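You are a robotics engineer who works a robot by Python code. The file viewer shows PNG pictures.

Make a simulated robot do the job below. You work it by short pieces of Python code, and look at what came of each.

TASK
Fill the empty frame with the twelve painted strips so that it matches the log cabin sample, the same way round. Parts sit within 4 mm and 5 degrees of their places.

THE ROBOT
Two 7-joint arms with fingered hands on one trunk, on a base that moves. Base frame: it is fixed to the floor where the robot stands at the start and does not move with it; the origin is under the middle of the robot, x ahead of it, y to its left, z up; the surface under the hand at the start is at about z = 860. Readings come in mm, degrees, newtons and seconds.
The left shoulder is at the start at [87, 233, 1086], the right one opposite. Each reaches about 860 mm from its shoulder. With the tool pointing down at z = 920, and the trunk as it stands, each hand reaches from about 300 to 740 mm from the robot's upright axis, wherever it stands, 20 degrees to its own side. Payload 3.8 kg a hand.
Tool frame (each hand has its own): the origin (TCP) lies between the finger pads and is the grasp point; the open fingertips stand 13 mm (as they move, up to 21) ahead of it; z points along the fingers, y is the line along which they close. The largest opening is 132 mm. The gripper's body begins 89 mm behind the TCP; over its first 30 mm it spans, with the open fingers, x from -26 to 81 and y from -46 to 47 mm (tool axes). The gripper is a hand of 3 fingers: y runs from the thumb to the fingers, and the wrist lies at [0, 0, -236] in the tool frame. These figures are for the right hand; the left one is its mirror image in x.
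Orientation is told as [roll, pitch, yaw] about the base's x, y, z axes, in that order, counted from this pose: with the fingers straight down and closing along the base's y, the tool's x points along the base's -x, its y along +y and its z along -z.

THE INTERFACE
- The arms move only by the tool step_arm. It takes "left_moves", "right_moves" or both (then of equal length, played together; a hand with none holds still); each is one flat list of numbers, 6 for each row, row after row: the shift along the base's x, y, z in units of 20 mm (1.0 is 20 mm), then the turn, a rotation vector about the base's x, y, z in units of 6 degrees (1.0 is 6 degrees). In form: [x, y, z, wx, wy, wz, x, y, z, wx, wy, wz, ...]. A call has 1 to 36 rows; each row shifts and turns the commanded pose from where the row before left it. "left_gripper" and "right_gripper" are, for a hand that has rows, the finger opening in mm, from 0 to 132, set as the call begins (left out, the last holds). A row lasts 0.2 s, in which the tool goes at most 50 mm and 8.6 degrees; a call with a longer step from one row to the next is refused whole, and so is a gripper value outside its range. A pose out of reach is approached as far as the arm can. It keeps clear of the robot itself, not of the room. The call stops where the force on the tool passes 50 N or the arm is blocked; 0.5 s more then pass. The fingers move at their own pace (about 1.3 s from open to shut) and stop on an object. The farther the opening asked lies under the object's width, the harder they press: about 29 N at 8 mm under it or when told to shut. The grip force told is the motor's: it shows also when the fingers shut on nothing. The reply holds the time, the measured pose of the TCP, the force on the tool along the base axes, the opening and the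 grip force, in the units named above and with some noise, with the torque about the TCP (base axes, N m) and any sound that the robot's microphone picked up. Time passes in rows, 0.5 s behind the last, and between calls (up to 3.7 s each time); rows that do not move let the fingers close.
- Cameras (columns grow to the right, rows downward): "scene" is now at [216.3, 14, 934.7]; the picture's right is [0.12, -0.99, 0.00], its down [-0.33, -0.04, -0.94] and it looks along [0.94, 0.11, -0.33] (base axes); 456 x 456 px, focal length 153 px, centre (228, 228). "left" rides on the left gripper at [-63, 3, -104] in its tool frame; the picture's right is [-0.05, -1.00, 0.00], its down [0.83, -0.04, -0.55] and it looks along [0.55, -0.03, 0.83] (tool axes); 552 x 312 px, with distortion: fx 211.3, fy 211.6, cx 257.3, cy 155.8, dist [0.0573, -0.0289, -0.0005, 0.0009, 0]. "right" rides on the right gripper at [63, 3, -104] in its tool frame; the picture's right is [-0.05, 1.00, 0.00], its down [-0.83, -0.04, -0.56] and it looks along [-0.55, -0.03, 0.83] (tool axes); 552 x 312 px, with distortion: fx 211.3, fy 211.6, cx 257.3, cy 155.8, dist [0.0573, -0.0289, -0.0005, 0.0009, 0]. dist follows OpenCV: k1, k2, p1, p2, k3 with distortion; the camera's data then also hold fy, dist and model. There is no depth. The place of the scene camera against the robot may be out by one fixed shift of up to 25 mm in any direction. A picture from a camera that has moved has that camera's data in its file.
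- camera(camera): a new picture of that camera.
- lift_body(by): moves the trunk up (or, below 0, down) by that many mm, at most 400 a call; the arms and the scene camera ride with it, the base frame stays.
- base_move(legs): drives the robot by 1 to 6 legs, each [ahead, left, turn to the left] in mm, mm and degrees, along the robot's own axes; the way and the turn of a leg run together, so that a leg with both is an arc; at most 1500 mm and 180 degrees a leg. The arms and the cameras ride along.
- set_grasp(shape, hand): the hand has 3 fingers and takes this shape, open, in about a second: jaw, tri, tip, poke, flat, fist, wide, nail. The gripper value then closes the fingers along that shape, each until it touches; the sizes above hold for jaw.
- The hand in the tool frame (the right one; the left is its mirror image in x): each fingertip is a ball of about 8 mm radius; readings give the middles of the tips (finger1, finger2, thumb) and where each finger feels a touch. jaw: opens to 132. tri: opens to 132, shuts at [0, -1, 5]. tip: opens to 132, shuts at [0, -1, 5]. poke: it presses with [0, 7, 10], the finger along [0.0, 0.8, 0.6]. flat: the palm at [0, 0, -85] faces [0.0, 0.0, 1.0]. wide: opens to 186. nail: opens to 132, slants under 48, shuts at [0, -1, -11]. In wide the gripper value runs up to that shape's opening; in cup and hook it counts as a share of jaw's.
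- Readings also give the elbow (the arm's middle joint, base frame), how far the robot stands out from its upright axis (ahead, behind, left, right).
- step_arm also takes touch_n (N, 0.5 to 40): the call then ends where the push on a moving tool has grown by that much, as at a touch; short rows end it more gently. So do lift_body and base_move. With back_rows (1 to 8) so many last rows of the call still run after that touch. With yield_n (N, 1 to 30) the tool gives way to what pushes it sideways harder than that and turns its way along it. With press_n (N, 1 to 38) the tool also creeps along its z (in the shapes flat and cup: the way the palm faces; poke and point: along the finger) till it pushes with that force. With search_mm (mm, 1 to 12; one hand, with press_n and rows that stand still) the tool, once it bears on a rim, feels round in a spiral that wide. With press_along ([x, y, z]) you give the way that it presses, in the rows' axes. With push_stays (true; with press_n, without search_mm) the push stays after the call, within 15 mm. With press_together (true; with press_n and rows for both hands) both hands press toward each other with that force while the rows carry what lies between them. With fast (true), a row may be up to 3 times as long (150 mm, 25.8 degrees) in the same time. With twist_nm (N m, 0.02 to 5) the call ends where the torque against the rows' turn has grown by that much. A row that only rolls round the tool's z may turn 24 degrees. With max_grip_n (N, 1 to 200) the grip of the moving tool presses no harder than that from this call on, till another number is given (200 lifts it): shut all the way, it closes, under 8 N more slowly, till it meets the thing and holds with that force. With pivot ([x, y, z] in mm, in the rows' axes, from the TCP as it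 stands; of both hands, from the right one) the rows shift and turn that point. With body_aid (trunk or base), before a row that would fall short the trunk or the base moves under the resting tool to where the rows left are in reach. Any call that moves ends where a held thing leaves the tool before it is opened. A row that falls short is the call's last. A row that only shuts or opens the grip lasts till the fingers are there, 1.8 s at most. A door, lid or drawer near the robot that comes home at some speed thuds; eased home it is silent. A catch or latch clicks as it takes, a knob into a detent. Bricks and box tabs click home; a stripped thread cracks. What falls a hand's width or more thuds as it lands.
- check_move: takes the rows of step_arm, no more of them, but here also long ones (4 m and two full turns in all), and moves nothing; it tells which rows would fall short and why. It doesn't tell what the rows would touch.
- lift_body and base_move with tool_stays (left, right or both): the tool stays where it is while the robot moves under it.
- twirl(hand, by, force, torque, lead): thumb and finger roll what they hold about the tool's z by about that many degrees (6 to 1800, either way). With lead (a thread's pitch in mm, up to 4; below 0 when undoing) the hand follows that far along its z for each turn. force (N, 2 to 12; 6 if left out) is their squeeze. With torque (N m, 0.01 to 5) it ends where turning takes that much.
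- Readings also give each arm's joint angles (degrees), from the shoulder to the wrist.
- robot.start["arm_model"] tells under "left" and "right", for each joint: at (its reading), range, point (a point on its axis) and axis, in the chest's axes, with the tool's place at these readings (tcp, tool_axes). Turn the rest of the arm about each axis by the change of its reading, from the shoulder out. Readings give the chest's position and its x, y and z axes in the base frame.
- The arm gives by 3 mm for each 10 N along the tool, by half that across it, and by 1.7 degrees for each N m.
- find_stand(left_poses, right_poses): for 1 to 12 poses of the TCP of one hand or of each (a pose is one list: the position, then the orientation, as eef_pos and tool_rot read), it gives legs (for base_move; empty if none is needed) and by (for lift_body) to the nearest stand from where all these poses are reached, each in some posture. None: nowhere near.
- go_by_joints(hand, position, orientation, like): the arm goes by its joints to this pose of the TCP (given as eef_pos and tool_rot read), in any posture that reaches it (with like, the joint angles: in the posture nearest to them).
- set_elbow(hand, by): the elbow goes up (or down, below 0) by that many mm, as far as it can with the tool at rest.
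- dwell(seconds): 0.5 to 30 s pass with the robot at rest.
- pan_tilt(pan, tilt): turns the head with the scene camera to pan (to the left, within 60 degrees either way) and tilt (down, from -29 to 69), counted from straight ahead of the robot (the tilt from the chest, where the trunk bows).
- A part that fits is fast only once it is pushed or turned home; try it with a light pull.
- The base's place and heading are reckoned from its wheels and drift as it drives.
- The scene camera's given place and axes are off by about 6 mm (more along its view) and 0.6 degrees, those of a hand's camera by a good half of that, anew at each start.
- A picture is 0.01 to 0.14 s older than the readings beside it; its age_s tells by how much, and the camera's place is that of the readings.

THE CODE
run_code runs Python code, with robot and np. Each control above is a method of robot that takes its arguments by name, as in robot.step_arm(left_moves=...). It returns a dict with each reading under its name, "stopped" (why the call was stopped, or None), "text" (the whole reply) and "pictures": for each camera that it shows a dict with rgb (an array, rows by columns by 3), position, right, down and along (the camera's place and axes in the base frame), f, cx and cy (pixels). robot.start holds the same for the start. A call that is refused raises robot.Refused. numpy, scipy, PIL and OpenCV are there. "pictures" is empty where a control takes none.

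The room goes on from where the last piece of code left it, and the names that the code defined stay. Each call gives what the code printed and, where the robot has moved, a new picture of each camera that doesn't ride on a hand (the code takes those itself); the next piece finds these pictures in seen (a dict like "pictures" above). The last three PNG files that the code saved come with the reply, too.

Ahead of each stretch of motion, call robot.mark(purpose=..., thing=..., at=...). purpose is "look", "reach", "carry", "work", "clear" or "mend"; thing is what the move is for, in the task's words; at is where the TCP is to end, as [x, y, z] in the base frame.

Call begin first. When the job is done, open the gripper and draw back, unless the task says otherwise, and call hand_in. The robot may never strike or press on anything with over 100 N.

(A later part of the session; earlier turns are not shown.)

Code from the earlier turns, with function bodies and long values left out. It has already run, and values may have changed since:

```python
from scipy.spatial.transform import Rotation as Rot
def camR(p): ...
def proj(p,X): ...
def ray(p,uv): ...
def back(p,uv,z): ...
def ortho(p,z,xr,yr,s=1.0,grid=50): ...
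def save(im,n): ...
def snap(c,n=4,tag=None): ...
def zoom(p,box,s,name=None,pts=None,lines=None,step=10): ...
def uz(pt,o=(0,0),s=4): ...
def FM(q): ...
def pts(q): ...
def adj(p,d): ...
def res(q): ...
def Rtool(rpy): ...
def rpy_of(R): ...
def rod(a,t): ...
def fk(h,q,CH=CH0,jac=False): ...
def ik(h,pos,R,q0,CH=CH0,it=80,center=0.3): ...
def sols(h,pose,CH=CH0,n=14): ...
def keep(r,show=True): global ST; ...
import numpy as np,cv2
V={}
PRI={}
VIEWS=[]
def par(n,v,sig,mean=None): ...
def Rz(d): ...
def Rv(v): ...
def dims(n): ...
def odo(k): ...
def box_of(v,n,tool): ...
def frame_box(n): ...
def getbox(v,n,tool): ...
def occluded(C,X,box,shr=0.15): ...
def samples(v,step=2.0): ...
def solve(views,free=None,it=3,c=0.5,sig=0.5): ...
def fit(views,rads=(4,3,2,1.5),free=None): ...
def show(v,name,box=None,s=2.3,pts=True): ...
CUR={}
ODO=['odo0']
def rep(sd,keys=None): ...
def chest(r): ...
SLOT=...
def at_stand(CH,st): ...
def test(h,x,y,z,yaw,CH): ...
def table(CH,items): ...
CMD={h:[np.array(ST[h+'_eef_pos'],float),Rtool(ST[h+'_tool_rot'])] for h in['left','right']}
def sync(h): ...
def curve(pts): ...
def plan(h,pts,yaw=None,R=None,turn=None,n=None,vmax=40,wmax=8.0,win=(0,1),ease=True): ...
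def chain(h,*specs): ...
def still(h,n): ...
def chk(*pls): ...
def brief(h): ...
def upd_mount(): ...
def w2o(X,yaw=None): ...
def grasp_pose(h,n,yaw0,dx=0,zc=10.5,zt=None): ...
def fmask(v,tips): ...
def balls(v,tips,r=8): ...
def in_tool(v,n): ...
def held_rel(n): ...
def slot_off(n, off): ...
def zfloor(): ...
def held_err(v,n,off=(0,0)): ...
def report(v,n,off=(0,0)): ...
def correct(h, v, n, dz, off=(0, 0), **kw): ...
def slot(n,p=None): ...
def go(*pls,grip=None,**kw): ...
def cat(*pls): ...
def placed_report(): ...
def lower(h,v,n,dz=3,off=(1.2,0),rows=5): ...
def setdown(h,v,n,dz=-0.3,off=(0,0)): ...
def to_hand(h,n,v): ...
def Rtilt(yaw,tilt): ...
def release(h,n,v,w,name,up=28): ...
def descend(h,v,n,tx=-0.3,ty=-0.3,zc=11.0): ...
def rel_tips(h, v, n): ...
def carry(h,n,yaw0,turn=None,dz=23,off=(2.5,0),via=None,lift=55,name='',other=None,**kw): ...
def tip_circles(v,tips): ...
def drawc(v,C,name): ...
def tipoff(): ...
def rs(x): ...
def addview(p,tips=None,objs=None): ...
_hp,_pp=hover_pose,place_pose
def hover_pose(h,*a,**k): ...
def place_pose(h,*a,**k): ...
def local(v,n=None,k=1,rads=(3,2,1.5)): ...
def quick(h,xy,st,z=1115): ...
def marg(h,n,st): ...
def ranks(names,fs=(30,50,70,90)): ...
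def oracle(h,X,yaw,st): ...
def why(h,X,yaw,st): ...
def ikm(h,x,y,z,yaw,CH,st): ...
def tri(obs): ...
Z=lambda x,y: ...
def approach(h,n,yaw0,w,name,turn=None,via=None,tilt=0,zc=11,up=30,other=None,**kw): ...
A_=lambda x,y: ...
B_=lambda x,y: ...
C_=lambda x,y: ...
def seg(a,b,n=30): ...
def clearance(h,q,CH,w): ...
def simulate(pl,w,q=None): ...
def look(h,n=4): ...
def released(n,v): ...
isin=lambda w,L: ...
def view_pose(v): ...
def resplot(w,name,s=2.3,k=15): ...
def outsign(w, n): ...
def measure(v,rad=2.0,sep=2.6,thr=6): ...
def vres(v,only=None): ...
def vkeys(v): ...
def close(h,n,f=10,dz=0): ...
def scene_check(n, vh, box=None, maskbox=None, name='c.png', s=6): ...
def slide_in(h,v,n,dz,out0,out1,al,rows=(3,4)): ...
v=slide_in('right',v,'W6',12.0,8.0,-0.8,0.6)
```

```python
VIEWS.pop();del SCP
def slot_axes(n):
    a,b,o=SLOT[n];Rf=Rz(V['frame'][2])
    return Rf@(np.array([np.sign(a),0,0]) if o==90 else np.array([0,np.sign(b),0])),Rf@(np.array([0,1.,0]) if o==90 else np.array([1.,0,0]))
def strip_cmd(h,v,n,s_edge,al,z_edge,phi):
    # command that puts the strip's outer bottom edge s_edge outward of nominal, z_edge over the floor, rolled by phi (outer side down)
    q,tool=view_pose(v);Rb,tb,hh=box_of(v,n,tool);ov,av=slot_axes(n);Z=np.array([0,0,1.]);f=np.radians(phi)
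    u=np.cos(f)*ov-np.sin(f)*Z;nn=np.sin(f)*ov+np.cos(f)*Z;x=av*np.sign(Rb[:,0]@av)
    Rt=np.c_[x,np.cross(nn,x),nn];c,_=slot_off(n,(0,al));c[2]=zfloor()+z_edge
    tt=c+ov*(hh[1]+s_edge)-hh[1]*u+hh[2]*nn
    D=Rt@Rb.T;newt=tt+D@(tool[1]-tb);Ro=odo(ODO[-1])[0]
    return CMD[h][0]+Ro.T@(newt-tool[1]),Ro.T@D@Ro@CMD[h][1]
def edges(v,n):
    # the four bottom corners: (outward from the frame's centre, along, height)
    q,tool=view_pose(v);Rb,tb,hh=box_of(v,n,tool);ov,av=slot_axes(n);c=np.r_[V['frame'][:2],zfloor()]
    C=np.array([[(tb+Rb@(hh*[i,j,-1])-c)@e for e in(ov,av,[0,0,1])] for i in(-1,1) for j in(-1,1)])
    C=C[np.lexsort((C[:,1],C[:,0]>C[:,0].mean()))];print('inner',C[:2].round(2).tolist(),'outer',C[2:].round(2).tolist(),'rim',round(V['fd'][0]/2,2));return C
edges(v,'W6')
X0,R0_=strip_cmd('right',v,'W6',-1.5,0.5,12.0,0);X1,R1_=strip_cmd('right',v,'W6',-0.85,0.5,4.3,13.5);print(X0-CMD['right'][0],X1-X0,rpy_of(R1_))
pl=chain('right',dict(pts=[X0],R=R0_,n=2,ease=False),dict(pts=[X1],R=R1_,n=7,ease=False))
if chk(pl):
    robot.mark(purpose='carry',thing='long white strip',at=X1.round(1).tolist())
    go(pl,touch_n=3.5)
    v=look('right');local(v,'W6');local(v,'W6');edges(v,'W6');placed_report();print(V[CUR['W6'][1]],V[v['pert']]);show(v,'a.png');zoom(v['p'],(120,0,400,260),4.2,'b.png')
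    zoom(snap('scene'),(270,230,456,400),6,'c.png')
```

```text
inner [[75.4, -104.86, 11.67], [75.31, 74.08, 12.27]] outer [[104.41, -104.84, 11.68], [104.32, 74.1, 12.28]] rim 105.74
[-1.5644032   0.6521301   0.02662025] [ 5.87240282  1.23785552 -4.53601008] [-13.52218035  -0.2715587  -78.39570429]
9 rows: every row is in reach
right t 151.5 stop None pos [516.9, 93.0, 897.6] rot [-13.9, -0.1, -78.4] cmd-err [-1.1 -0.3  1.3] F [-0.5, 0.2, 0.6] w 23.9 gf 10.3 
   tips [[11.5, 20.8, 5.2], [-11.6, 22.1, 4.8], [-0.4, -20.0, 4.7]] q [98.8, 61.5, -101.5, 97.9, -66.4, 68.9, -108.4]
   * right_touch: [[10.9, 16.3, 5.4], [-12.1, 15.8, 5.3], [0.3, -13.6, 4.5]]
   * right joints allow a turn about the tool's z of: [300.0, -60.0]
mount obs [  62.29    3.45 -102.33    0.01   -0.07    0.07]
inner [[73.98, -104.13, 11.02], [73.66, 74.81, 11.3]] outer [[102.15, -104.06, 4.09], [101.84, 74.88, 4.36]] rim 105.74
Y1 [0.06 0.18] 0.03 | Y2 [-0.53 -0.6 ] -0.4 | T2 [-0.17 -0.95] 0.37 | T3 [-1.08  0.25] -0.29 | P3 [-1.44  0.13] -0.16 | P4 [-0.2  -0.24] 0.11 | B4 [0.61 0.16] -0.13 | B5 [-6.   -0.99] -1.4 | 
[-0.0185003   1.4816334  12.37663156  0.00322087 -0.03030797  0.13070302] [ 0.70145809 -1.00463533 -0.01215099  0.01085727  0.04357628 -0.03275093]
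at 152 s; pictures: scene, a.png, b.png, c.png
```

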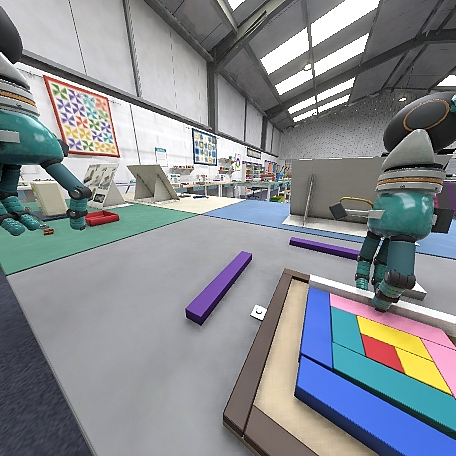

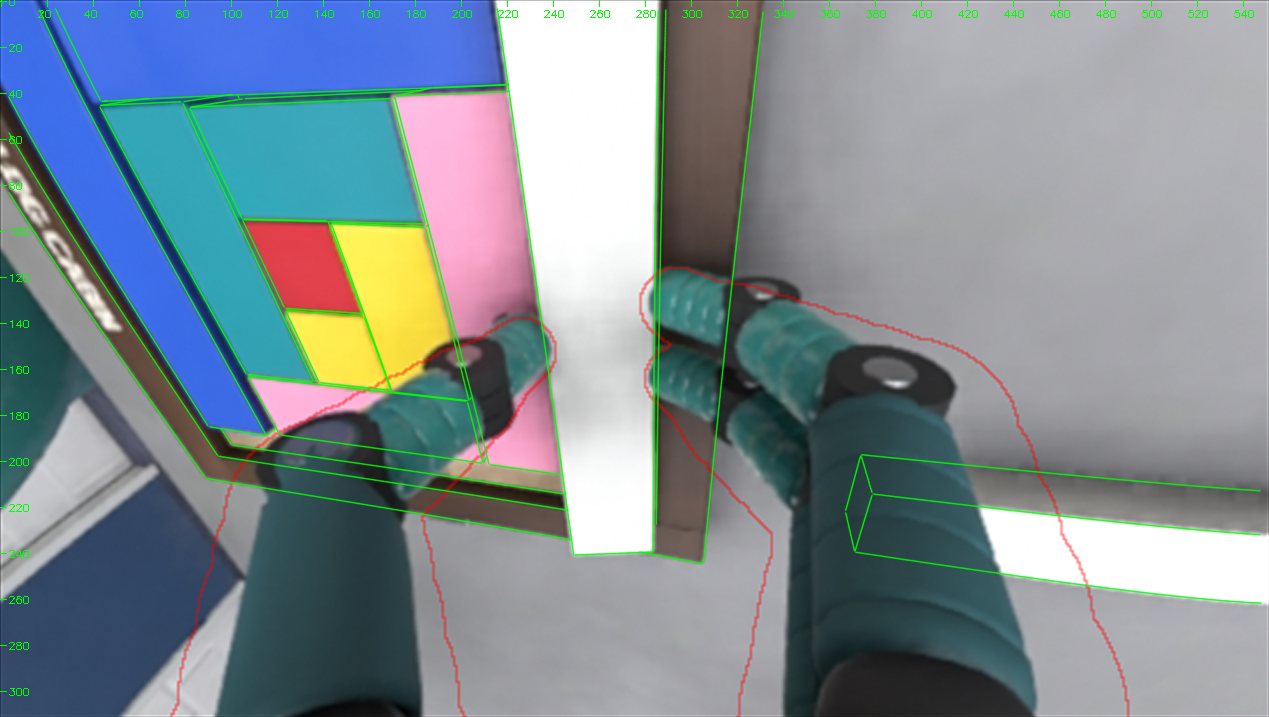

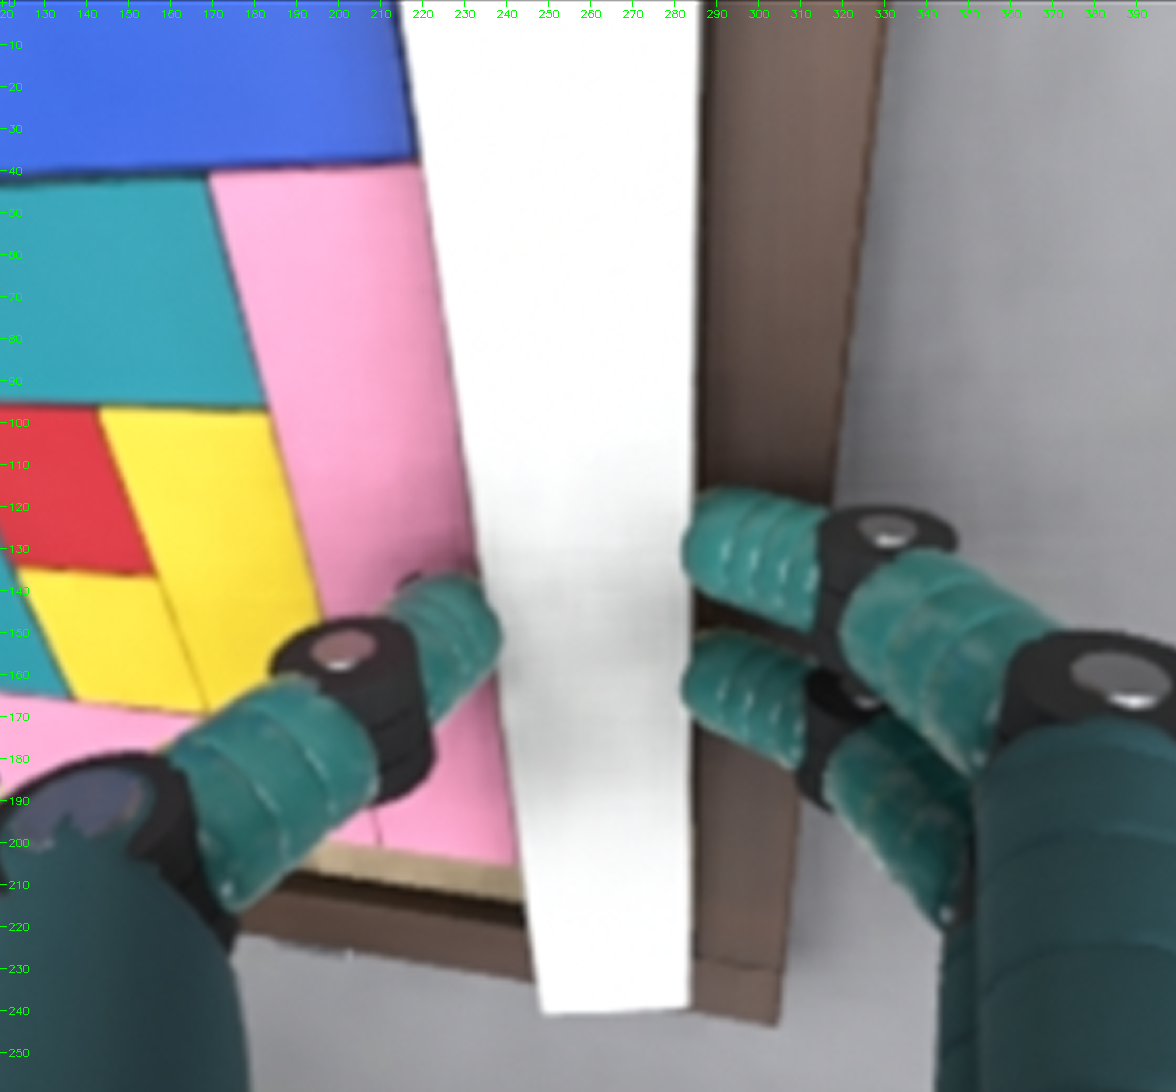

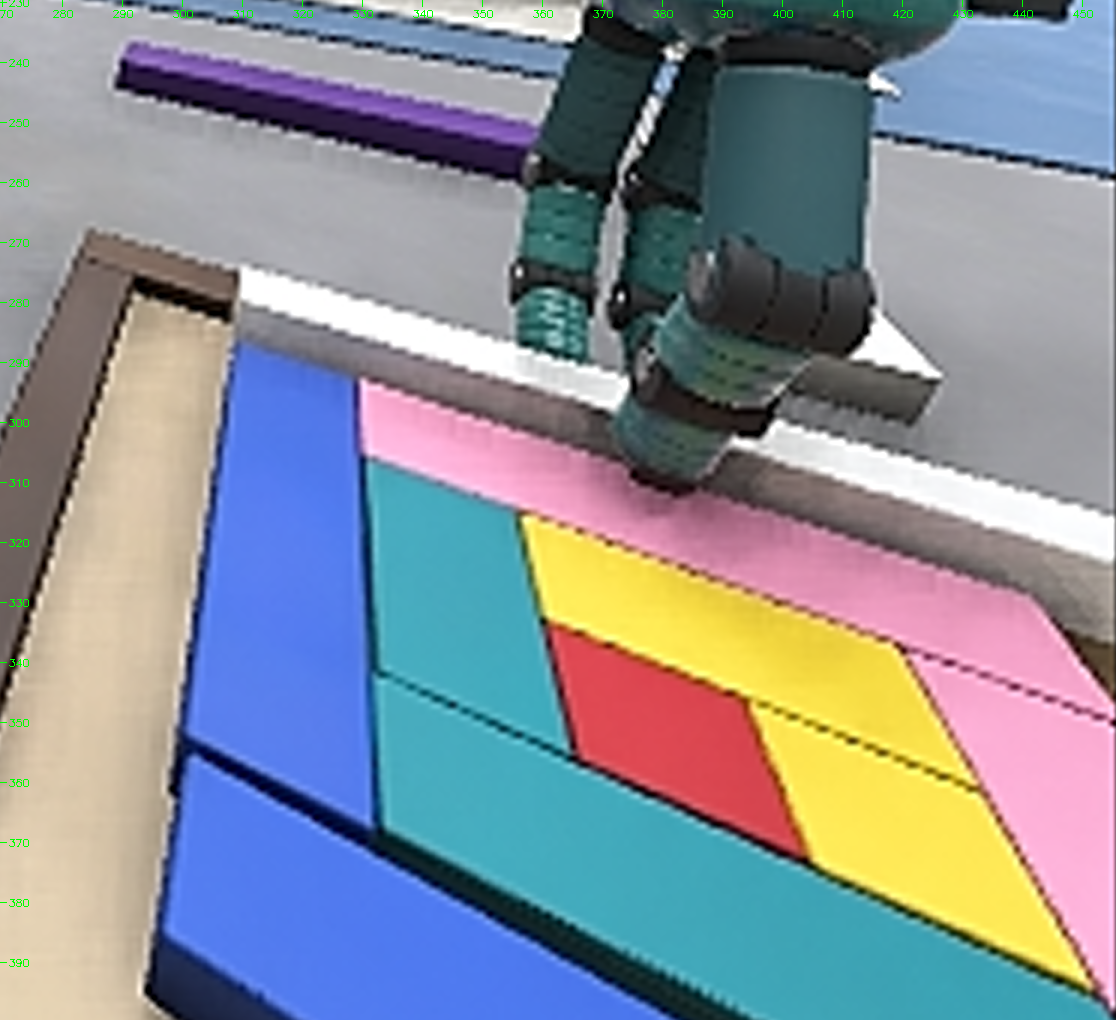

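```python
import inspect
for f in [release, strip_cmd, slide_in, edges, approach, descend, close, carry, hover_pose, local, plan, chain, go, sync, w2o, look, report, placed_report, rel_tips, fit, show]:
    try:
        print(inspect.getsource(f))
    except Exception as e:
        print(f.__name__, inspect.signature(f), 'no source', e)
print(CUR)
print(edges(v,'W6'))
```

```text
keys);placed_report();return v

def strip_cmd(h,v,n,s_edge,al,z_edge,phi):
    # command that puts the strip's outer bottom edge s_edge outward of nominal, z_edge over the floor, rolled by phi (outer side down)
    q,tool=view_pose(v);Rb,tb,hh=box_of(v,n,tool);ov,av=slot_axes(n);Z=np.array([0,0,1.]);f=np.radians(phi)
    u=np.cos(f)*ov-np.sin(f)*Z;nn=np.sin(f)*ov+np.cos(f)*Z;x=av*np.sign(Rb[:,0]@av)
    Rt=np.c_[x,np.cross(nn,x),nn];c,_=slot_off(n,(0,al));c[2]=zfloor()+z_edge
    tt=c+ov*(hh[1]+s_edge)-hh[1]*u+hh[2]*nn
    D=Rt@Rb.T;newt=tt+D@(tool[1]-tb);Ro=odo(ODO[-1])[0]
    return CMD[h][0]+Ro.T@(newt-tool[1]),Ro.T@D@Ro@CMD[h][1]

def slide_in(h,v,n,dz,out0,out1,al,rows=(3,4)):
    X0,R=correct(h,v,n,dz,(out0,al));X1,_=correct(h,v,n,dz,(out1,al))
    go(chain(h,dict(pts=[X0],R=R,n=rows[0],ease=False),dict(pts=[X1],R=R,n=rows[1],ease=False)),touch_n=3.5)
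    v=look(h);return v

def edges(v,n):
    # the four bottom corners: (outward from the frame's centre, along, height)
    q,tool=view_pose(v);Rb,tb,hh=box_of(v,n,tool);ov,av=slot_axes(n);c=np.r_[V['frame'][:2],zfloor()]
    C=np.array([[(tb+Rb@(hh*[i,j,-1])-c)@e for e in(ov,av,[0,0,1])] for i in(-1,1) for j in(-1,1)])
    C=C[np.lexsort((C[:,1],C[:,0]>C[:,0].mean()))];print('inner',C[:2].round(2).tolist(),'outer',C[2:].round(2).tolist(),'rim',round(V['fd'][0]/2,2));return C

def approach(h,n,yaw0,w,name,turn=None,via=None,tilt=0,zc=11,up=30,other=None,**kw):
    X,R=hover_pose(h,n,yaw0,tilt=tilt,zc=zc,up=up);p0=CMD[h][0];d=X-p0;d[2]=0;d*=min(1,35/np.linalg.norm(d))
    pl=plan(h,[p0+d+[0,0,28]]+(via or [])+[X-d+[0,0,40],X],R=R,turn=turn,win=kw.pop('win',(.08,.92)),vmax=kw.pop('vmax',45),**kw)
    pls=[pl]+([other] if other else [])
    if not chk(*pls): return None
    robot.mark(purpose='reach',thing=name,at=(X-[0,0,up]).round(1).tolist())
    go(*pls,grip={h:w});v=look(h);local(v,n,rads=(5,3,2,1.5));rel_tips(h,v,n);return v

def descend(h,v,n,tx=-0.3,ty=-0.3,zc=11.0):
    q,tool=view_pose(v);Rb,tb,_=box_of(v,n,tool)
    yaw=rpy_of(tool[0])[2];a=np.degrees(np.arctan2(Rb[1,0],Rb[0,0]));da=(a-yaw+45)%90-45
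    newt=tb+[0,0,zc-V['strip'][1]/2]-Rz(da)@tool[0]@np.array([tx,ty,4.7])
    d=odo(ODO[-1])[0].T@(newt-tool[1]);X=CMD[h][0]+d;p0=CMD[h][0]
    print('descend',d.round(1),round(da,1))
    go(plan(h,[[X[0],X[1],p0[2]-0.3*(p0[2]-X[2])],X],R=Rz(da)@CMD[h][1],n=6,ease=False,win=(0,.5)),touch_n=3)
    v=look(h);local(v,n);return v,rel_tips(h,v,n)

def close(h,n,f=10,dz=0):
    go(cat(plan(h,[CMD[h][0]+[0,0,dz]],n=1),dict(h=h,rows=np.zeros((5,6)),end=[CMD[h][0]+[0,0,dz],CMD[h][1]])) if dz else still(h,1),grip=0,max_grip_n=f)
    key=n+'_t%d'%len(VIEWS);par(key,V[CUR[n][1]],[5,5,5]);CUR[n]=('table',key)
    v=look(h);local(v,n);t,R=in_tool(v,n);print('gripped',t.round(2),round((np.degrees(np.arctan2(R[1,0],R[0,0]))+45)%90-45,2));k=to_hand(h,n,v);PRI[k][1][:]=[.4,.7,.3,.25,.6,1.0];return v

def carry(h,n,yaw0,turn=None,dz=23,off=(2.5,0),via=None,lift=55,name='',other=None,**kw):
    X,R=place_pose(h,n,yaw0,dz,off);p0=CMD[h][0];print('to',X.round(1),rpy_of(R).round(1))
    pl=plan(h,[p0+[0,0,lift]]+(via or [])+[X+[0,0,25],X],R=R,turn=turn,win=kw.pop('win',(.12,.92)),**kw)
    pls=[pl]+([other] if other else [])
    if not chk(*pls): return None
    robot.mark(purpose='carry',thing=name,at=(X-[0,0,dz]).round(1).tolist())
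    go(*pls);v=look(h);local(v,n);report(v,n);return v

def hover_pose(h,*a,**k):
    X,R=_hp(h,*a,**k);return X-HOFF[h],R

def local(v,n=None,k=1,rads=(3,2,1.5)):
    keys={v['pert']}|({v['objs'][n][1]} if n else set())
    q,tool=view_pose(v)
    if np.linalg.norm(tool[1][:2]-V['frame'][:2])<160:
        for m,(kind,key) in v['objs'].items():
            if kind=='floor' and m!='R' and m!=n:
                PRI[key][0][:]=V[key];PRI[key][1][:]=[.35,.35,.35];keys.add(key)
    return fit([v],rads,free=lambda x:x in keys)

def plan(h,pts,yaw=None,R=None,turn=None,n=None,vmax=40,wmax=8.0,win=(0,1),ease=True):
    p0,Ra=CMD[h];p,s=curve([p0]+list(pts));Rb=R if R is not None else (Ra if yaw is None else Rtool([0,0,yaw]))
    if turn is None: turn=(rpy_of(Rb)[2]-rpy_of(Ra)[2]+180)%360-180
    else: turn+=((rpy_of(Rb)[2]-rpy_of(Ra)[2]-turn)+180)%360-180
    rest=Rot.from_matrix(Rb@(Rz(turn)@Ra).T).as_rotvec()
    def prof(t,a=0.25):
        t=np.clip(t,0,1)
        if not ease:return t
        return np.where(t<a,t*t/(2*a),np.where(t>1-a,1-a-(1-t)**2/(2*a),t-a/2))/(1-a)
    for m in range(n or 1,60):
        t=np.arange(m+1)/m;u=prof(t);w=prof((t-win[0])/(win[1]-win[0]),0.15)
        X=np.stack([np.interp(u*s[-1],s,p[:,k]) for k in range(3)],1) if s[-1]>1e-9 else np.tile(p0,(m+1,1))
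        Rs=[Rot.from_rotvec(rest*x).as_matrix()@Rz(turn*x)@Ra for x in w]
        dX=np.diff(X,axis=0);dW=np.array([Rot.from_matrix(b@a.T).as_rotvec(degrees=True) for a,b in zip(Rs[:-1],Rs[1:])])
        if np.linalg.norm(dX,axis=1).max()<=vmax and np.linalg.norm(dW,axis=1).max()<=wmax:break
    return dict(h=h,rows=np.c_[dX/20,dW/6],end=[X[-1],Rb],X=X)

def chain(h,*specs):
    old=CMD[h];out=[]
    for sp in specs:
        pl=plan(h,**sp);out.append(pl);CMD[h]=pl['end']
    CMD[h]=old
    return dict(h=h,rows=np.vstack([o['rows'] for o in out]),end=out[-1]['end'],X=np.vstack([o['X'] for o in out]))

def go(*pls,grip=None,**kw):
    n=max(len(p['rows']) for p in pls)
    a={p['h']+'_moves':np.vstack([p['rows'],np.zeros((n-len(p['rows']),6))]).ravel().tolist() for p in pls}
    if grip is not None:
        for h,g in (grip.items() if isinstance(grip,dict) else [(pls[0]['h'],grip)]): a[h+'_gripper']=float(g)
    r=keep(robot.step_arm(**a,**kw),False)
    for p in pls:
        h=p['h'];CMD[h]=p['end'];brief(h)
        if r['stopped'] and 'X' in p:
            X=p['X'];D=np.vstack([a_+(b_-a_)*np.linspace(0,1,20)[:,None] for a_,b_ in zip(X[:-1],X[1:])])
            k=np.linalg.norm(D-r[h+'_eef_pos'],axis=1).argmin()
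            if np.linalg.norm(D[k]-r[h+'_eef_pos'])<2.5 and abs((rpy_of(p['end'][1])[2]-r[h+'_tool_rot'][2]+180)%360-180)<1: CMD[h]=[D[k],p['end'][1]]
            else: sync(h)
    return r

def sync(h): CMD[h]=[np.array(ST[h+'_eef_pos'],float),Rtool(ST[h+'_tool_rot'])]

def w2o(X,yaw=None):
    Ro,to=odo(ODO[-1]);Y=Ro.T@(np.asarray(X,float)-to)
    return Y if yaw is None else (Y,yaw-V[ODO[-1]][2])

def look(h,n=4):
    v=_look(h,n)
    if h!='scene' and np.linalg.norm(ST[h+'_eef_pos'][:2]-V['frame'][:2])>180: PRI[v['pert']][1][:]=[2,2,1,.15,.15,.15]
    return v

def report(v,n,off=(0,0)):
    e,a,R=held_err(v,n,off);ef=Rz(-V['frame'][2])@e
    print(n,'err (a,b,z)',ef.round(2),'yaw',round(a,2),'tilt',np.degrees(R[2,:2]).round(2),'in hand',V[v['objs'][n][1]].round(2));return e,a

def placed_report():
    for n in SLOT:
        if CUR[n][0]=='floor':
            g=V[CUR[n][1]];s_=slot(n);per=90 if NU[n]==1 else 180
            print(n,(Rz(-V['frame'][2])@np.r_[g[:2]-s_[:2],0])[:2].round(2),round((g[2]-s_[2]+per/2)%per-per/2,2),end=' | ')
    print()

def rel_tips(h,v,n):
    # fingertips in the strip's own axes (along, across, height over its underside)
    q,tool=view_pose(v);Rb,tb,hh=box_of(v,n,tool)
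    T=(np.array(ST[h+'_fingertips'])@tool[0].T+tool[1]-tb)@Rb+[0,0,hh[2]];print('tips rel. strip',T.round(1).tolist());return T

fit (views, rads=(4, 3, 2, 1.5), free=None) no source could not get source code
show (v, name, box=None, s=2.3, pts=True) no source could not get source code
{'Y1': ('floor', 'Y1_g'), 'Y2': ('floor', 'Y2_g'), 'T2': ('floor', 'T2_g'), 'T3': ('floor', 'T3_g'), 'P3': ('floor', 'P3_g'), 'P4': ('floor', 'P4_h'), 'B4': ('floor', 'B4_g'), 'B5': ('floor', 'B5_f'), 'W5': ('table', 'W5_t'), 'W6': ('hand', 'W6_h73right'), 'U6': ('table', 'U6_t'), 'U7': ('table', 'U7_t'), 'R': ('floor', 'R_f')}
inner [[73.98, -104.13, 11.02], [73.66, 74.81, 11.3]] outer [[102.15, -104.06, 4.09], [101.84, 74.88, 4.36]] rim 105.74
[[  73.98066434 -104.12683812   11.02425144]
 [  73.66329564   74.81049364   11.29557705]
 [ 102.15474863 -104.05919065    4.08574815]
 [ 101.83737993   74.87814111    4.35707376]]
at 152 s; pictures: none, as the robot has not moved
```

```python
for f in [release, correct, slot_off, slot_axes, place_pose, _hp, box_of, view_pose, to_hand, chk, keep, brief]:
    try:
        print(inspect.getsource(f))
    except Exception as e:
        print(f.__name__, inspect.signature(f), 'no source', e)
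print({k:ST[k] for k in ST if k.startswith('right')})
show(v,'cur.png')
```

```text
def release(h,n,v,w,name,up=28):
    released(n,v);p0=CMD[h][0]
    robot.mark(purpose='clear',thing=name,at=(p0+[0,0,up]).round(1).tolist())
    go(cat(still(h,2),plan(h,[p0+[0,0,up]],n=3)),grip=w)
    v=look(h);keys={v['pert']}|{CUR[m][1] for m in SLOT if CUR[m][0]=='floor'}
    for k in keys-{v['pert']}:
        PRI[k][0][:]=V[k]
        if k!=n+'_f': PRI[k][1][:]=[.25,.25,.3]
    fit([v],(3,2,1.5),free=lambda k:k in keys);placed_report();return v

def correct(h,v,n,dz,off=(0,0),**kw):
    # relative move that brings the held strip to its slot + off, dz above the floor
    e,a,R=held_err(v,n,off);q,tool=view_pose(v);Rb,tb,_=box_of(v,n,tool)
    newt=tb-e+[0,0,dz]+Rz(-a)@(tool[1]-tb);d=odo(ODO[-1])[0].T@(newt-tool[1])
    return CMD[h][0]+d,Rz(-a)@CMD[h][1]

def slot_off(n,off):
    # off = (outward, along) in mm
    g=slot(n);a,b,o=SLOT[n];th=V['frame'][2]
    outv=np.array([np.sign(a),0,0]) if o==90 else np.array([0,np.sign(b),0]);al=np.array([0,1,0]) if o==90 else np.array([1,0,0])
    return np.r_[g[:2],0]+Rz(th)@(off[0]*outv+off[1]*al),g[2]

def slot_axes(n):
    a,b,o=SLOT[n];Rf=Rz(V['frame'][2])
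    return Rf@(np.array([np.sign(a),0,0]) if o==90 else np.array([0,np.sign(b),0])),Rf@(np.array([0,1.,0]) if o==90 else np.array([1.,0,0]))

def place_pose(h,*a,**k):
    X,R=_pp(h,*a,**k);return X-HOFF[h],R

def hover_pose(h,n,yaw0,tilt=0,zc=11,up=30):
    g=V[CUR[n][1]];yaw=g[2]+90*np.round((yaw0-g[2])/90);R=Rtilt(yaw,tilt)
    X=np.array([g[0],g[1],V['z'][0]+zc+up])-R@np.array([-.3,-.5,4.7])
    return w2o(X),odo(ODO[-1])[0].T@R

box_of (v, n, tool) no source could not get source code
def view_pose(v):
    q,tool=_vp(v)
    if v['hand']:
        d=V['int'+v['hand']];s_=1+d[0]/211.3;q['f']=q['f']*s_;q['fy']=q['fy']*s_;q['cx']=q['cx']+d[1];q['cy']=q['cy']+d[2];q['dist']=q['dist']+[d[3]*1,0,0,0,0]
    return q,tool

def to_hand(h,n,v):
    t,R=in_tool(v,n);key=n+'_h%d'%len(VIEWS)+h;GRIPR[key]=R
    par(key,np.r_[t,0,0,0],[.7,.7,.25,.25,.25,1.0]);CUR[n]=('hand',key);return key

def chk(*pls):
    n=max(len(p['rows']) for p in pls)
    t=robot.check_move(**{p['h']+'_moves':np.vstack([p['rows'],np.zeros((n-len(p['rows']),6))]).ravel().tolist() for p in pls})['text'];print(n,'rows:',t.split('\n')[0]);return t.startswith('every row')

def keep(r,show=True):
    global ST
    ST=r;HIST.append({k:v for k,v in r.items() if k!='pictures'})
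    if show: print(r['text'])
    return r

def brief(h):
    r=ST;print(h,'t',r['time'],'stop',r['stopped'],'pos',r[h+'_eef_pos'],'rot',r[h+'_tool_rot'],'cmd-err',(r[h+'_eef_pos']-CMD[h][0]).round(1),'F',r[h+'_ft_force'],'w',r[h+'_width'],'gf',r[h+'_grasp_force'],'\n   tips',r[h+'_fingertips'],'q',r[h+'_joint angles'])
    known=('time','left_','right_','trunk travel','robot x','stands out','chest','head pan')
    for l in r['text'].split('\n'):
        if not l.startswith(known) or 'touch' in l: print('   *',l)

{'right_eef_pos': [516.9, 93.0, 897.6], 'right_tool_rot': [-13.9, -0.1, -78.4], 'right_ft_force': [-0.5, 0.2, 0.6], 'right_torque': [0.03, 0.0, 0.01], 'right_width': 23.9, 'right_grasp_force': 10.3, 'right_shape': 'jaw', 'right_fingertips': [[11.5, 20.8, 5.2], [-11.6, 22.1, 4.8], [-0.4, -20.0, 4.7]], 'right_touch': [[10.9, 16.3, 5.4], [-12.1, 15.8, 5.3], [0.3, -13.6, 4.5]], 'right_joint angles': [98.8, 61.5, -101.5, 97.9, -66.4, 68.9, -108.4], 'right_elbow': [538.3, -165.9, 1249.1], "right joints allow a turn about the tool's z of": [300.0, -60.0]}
at 152 s; pictures: cur.png
```

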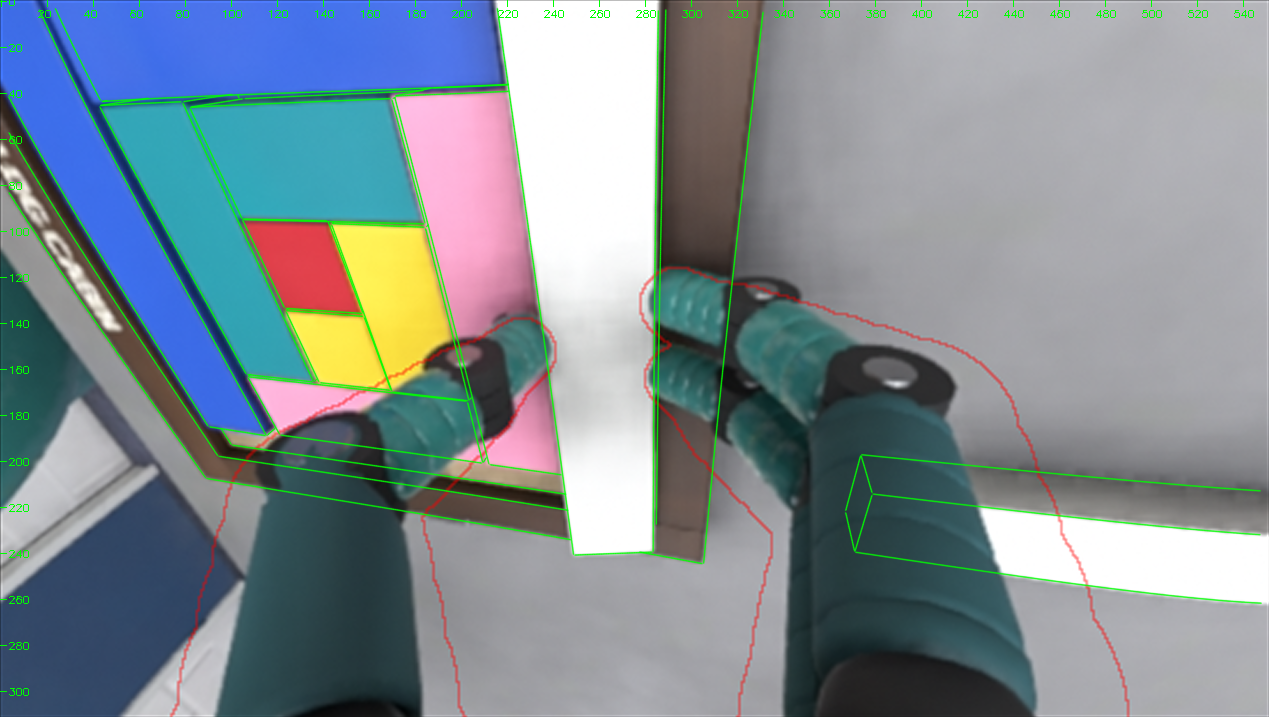

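```python
par('P4_i',V[CUR['P4'][1]],[1.5,1.,.6]);CUR['P4']=('floor','P4_i')
par('B4_i',V[CUR['B4'][1]],[1.5,1.5,.6]);CUR['B4']=('floor','B4_i')
v=release('right','W6',v,36,'long white strip',up=22)
show(v,'cur.png')
```

```text
right t 153.8 stop None pos [518.3, 92.8, 919.0] rot [-13.8, -0.1, -78.5] cmd-err [ 0.3 -0.5  0.7] F [0.6, 0.0, -0.5] w 36.1 gf 0.1 
   tips [[11.6, 27.0, 6.8], [-12.4, 25.8, 4.8], [-0.3, -27.3, 4.2]] q [100.6, 62.8, -100.4, 98.8, -65.2, 71.1, -108.0]
   * right joints allow a turn about the tool's z of: [300.0, -60.0]
mount obs [  61.8     3.85 -103.51   -0.03   -0.02    0.07]
Y1 [0.06 0.18] 0.03 | Y2 [-0.53 -0.6 ] -0.4 | T2 [-0.17 -0.95] 0.37 | T3 [-1.1   0.25] -0.26 | P3 [-1.46  0.09] -0.19 | P4 [-0.2  -0.33] 0.11 | B4 [0.23 0.16] -0.16 | B5 [-6.06 -0.94] -1.42 | W6 [-1.    0.98] -0.44 |
at 154 s; pictures: scene, cur.png
```

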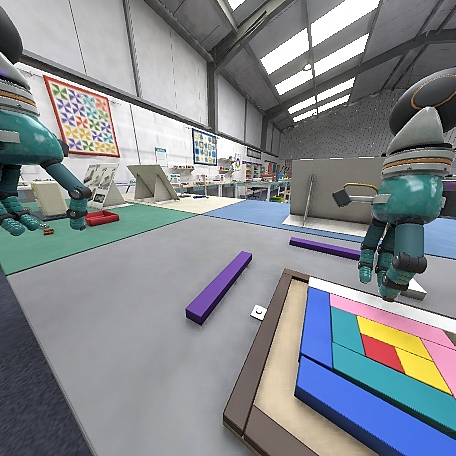

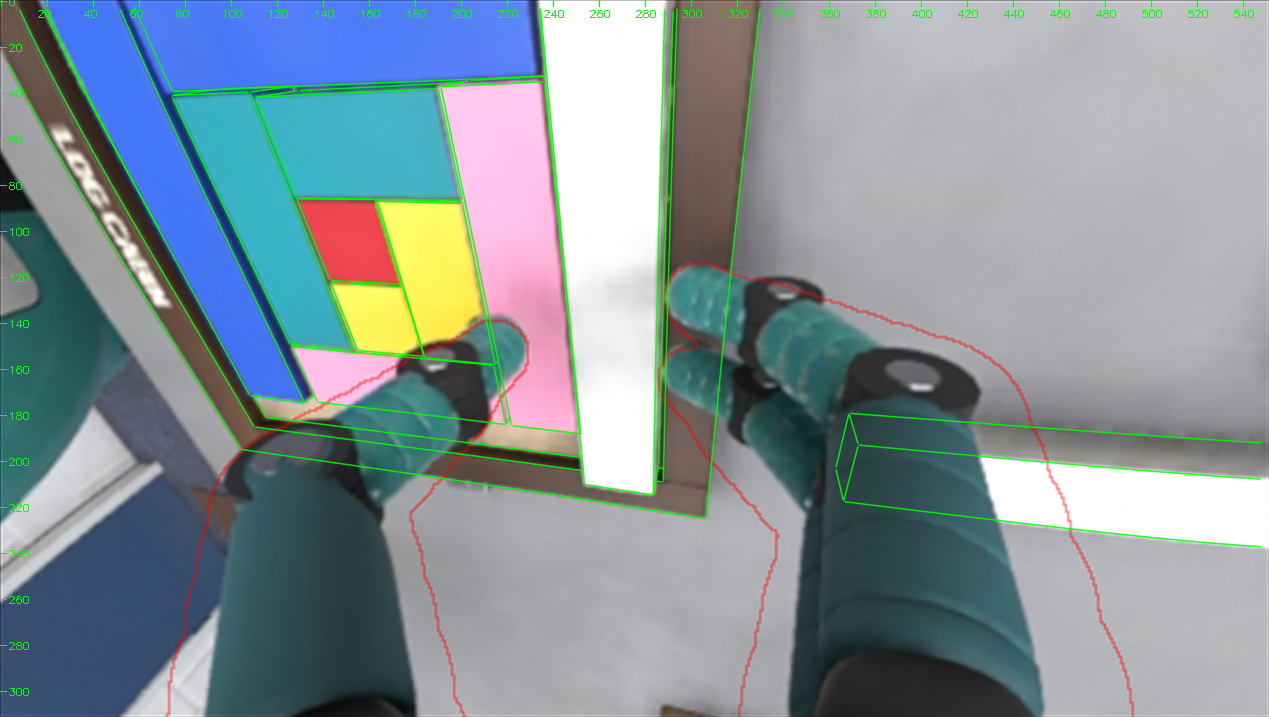

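```python
p=snap('scene');zoom(p,(256,220,456,420),5,'z.png')
print(V[CUR['U6'][1]],PRI[CUR['U6'][1]],V[CUR['W5'][1]],V['odo1'])
```

```text
[703.81099929 209.25248914 100.77994283] (array([706., 204., 102.]), array([30., 30., 20.])) [683.50931969  64.65817148  14.71703432] [-1.67972055  5.65769437  0.90112632]
at 154 s; pictures: z.png
```

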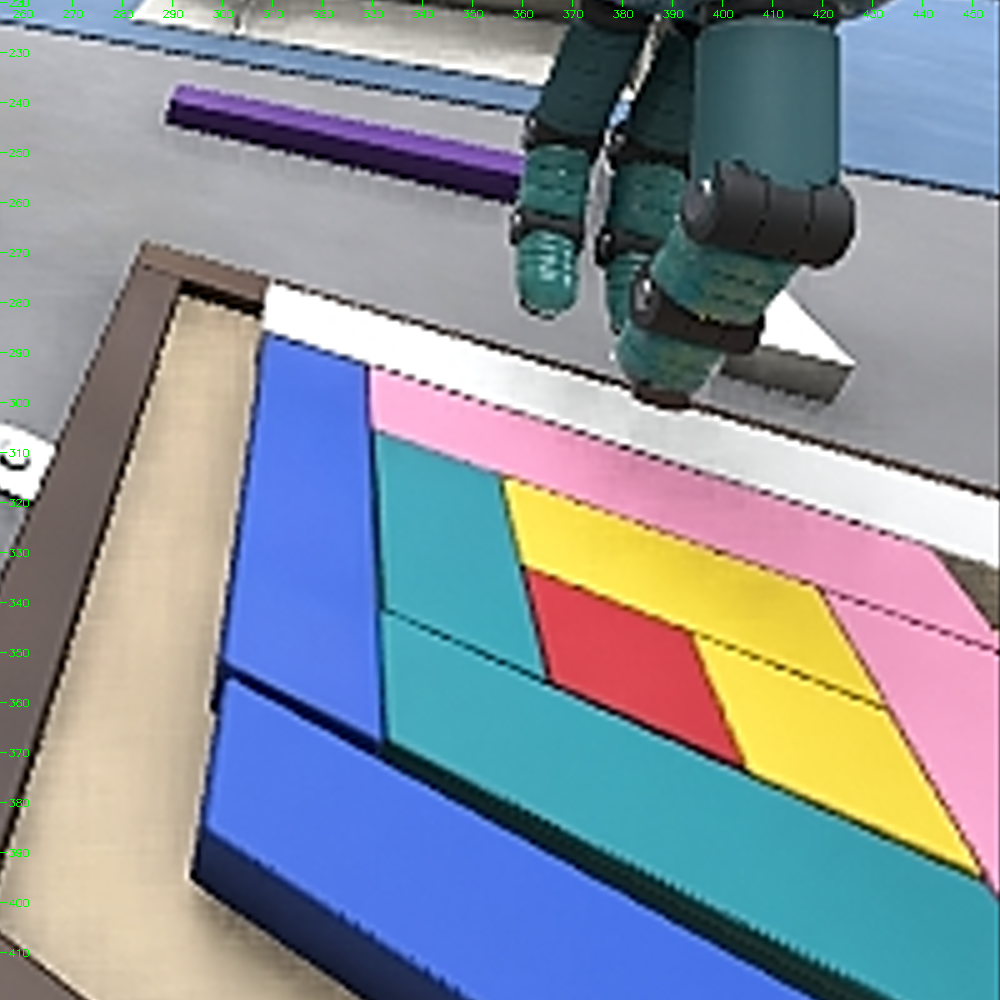

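```python
h='right';n='U6'
X,R=hover_pose(h,n,-79,tilt=0,zc=16.4,up=26);print(X,rpy_of(R))
p0=CMD[h][0];d=X-p0;d[2]=0;d*=min(1,35/np.linalg.norm(d))
pl=plan(h,[p0+d+[0,0,14],X-d+[0,0,22],X],R=R,win=(.08,.92),vmax=45)
print(chk(pl));q=simulate(pl,54)
pl2=chain(h,dict(pts=[p0+d+[0,0,14],X-d+[0,0,22],X],R=R,win=(.08,.92),vmax=45),dict(pts=[X-[0,0,28]],n=3))
print(chk(pl2));q=simulate(pl2,54)
c,ang=slot_off('U6',(0,0));print(c,ang)
for yaw in (193,13):
    for roll in (0,13.5):
        ov,av=slot_axes('U6');Rr=Rot.from_rotvec(np.cross([0,0,1],ov)*np.radians(roll)).as_matrix()
        q0=np.array(ST['right_joint angles'],float);q0[6]=-20 if yaw==193 else -160
        Ro=odo(ODO[-1])[0]
        q,e,m,el=ik(h,w2o(c+[0,0,897]),Ro.T@Rr@Rtool([0,0,yaw]),q0,chest(ST),it=80);print(yaw,roll,q.round(0),round(e,1),round(m,1))
```

```text
[707.68303056 199.47217523 906.54324884] [  0.           0.         -80.12118349]
7 rows: every row is in reach
True
min clearance {'fore': 215, 'wrist': 300, 'palm': 315, 'cam': 384, 'fing': 315} end q [  96.   33.  -98.   33.  -67.   78. -137.] elbow [ 508.  -18. 1192.]
10 rows: every row is in reach
True
min clearance {'fore': 215, 'wrist': 300, 'palm': 315, 'cam': 384, 'fing': 315} end q [  94.   31.  -98.   30.  -68.   76. -138.] elbow [ 504.  -12. 1174.]
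[418.08663241 182.68123839   0.        ] 12.804359973998475
193 0 [104.  46. -99. 110. -86.  66.  17.] 0.0 33.5
193 13.5 [ 108.   36. -103.  100.  -76.   75.   13.] 0.0 40.0
13 0 [  99.   47.  -93.  111.  -88.   71. -163.] 0.0 8.8
13 13.5 [  99.   37.  -92.  100.  -83.   85. -165.] 0.0 6.7
at 154 s; pictures: scene
```

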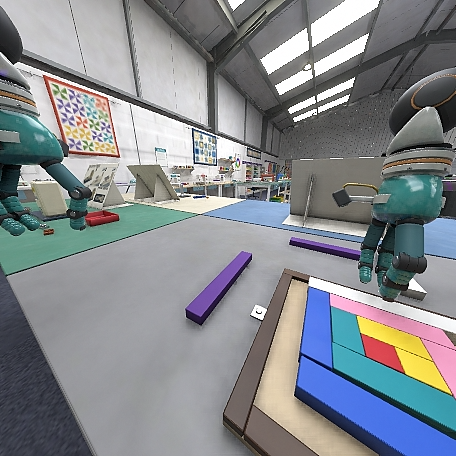

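```python
robot.mark(purpose='reach',thing='shorter purple strip',at=(X-[0,0,26]).round(1).tolist())
go(pl,grip={h:54});v=look(h)
PRI[CUR[n][1]][0][:]=V[CUR[n][1]];PRI[CUR[n][1]][1][:]=[6,6,3]
local(v,n,rads=(7,5,3,2,1.5));rel_tips(h,v,n);print(V[CUR[n][1]],V[v['pert']]);show(v,'cur.png')
```

```text
right t 155.6 stop None pos [708.7, 199.8, 908.5] rot [-0.5, -0.1, -80.2] cmd-err [1.  0.3 2. ] F [0.4, 0.4, -0.3] w 53.8 gf 0.2 
   tips [[11.7, 35.2, 4.5], [-11.7, 34.6, 5.2], [0.1, -36.6, 4.8]] q [96.0, 31.4, -96.9, 29.1, -67.9, 80.0, -138.9]
   * right joints allow a turn about the tool's z of: [310.0, -30.0]
mount obs [  61.2     2.69 -104.73    0.06    0.02    0.04]
tips rel. strip [[9.5, -36.1, 45.1], [-13.9, -35.3, 44.4], [-1.5, 35.8, 45.3]]
[703.27996762 208.44116249 101.22795436] [-0.62567942 -0.6941912  -0.42302418  0.06583688 -0.04182743  0.07723594]
at 156 s; pictures: scene, cur.png
```

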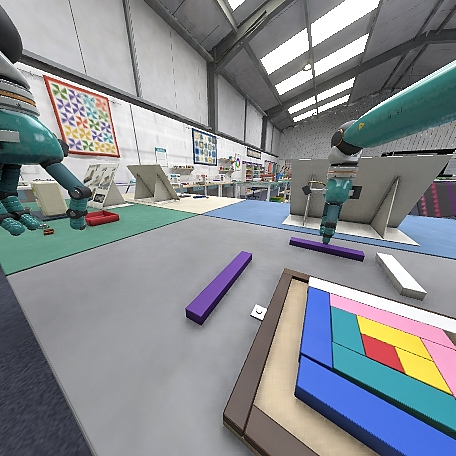

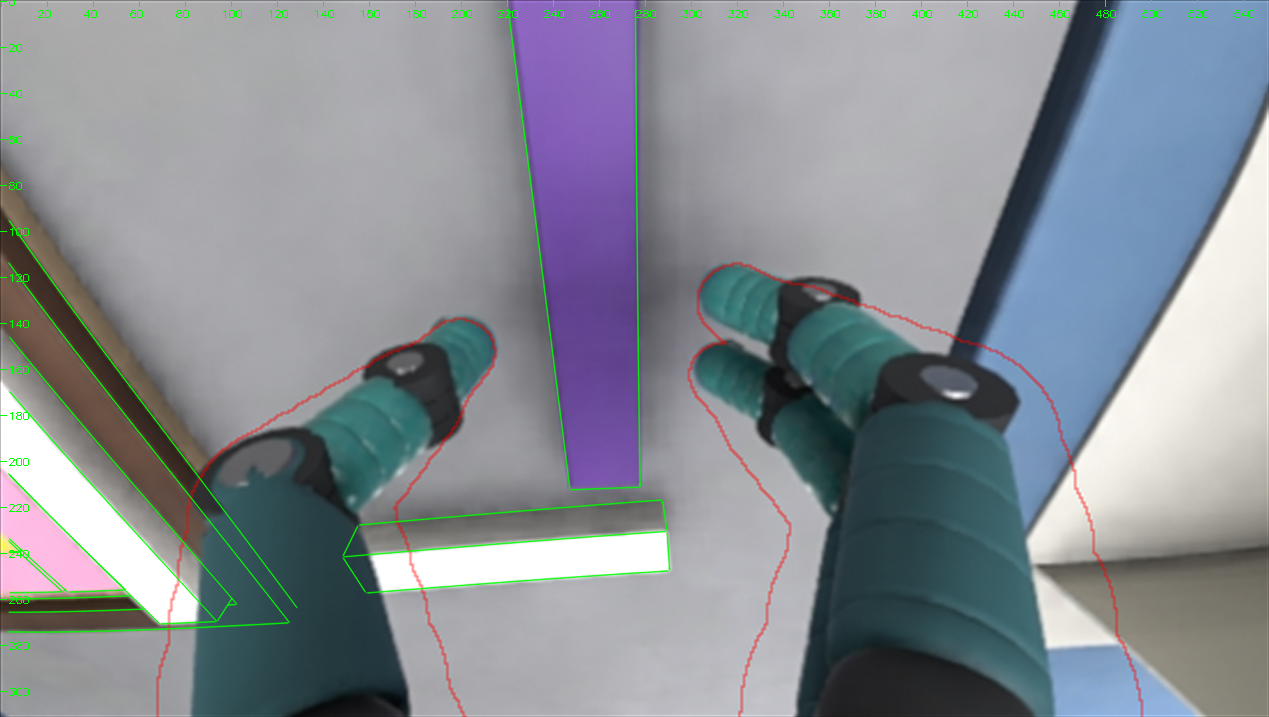

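```python
v,T=descend(h,v,n,tx=0,ty=-.3,zc=16.0);show(v,'cur.png')
```

```text
descend [ -0.9   1.8 -29.2] 0.5
right t 157.3 stop None pos [706.5, 199.8, 878.5] rot [-0.2, -0.2, -79.6] cmd-err [-0.3 -1.4  1.1] F [0.8, 0.2, -0.2] w 53.8 gf 0.1 
   tips [[11.7, 35.2, 4.5], [-11.7, 34.6, 5.2], [0.1, -36.6, 4.8]] q [93.2, 29.0, -96.9, 26.6, -68.5, 77.6, -140.2]
   * right joints allow a turn about the tool's z of: [310.0, -30.0]
mount obs [  62.45    3.64 -103.13    0.11   -0.14    0.18]
tips rel. strip [[11.7, -34.4, 13.9], [-11.7, -33.8, 13.2], [-0.0, 37.4, 13.9]]
at 157 s; pictures: scene, cur.png
```

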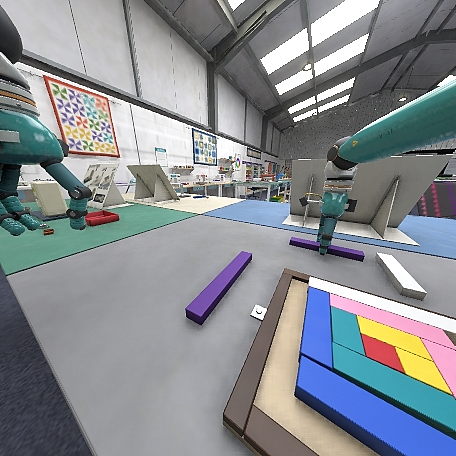

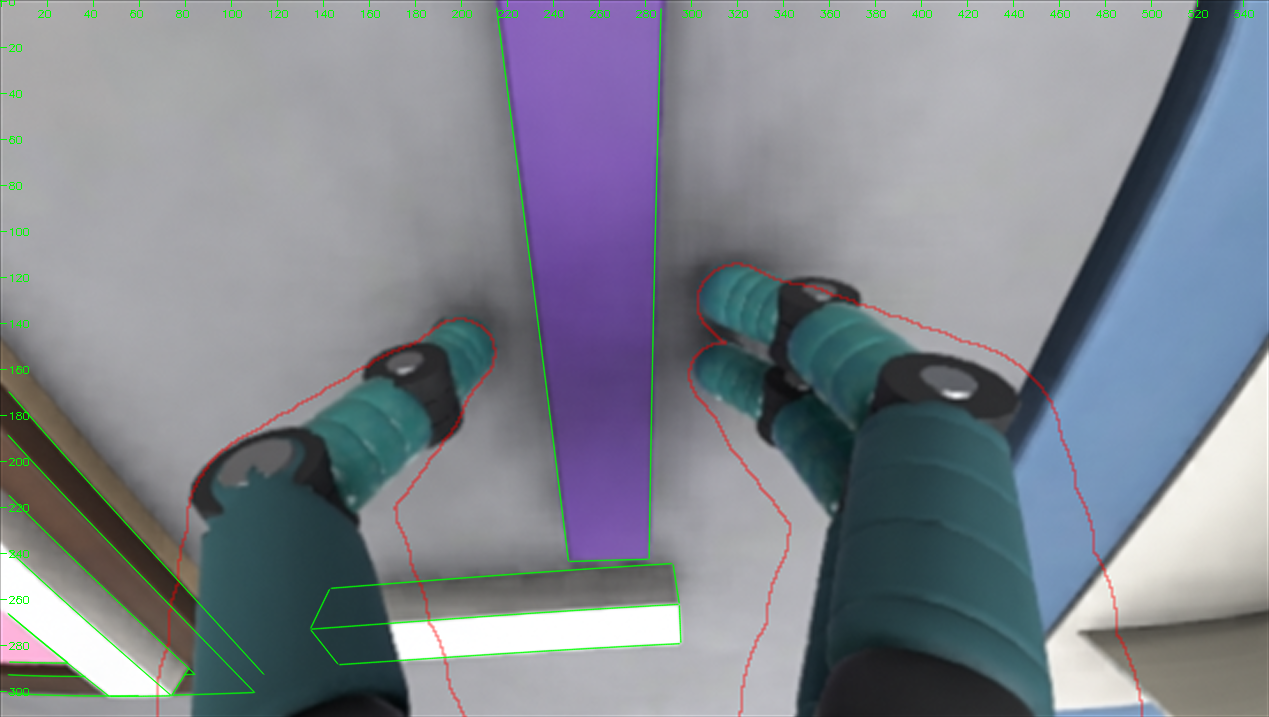

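```python
v=close(h,n,10,dz=2.3);rel_tips(h,v,n);show(v,'cur.png')
```

```text
right t 159.0 stop None pos [707.3, 201.7, 880.2] rot [-0.2, -0.2, -79.6] cmd-err [0.5 0.5 0.5] F [-0.1, 0.5, 0.4] w 25.9 gf 10.3 
   tips [[12.6, 20.4, 5.3], [-11.9, 19.4, 4.0], [-0.1, -21.3, 4.1]] q [93.4, 29.3, -96.8, 26.9, -68.5, 77.8, -140.0]
   * right_touch: [[12.2, 14.0, 4.9], [-11.8, 14.3, 4.2], [0.1, -15.8, 3.2]]
   * right joints allow a turn about the tool's z of: [310.0, -30.0]
mount obs [  60.92    2.55 -102.82    0.1    -0.2     0.2 ]
gripped [ 0.12 -0.35 12.71] -0.09
tips rel. strip [[12.4, -20.8, 16.0], [-12.1, -19.8, 17.3], [-0.2, 20.9, 17.3]]
at 159 s; pictures: scene, cur.png
```

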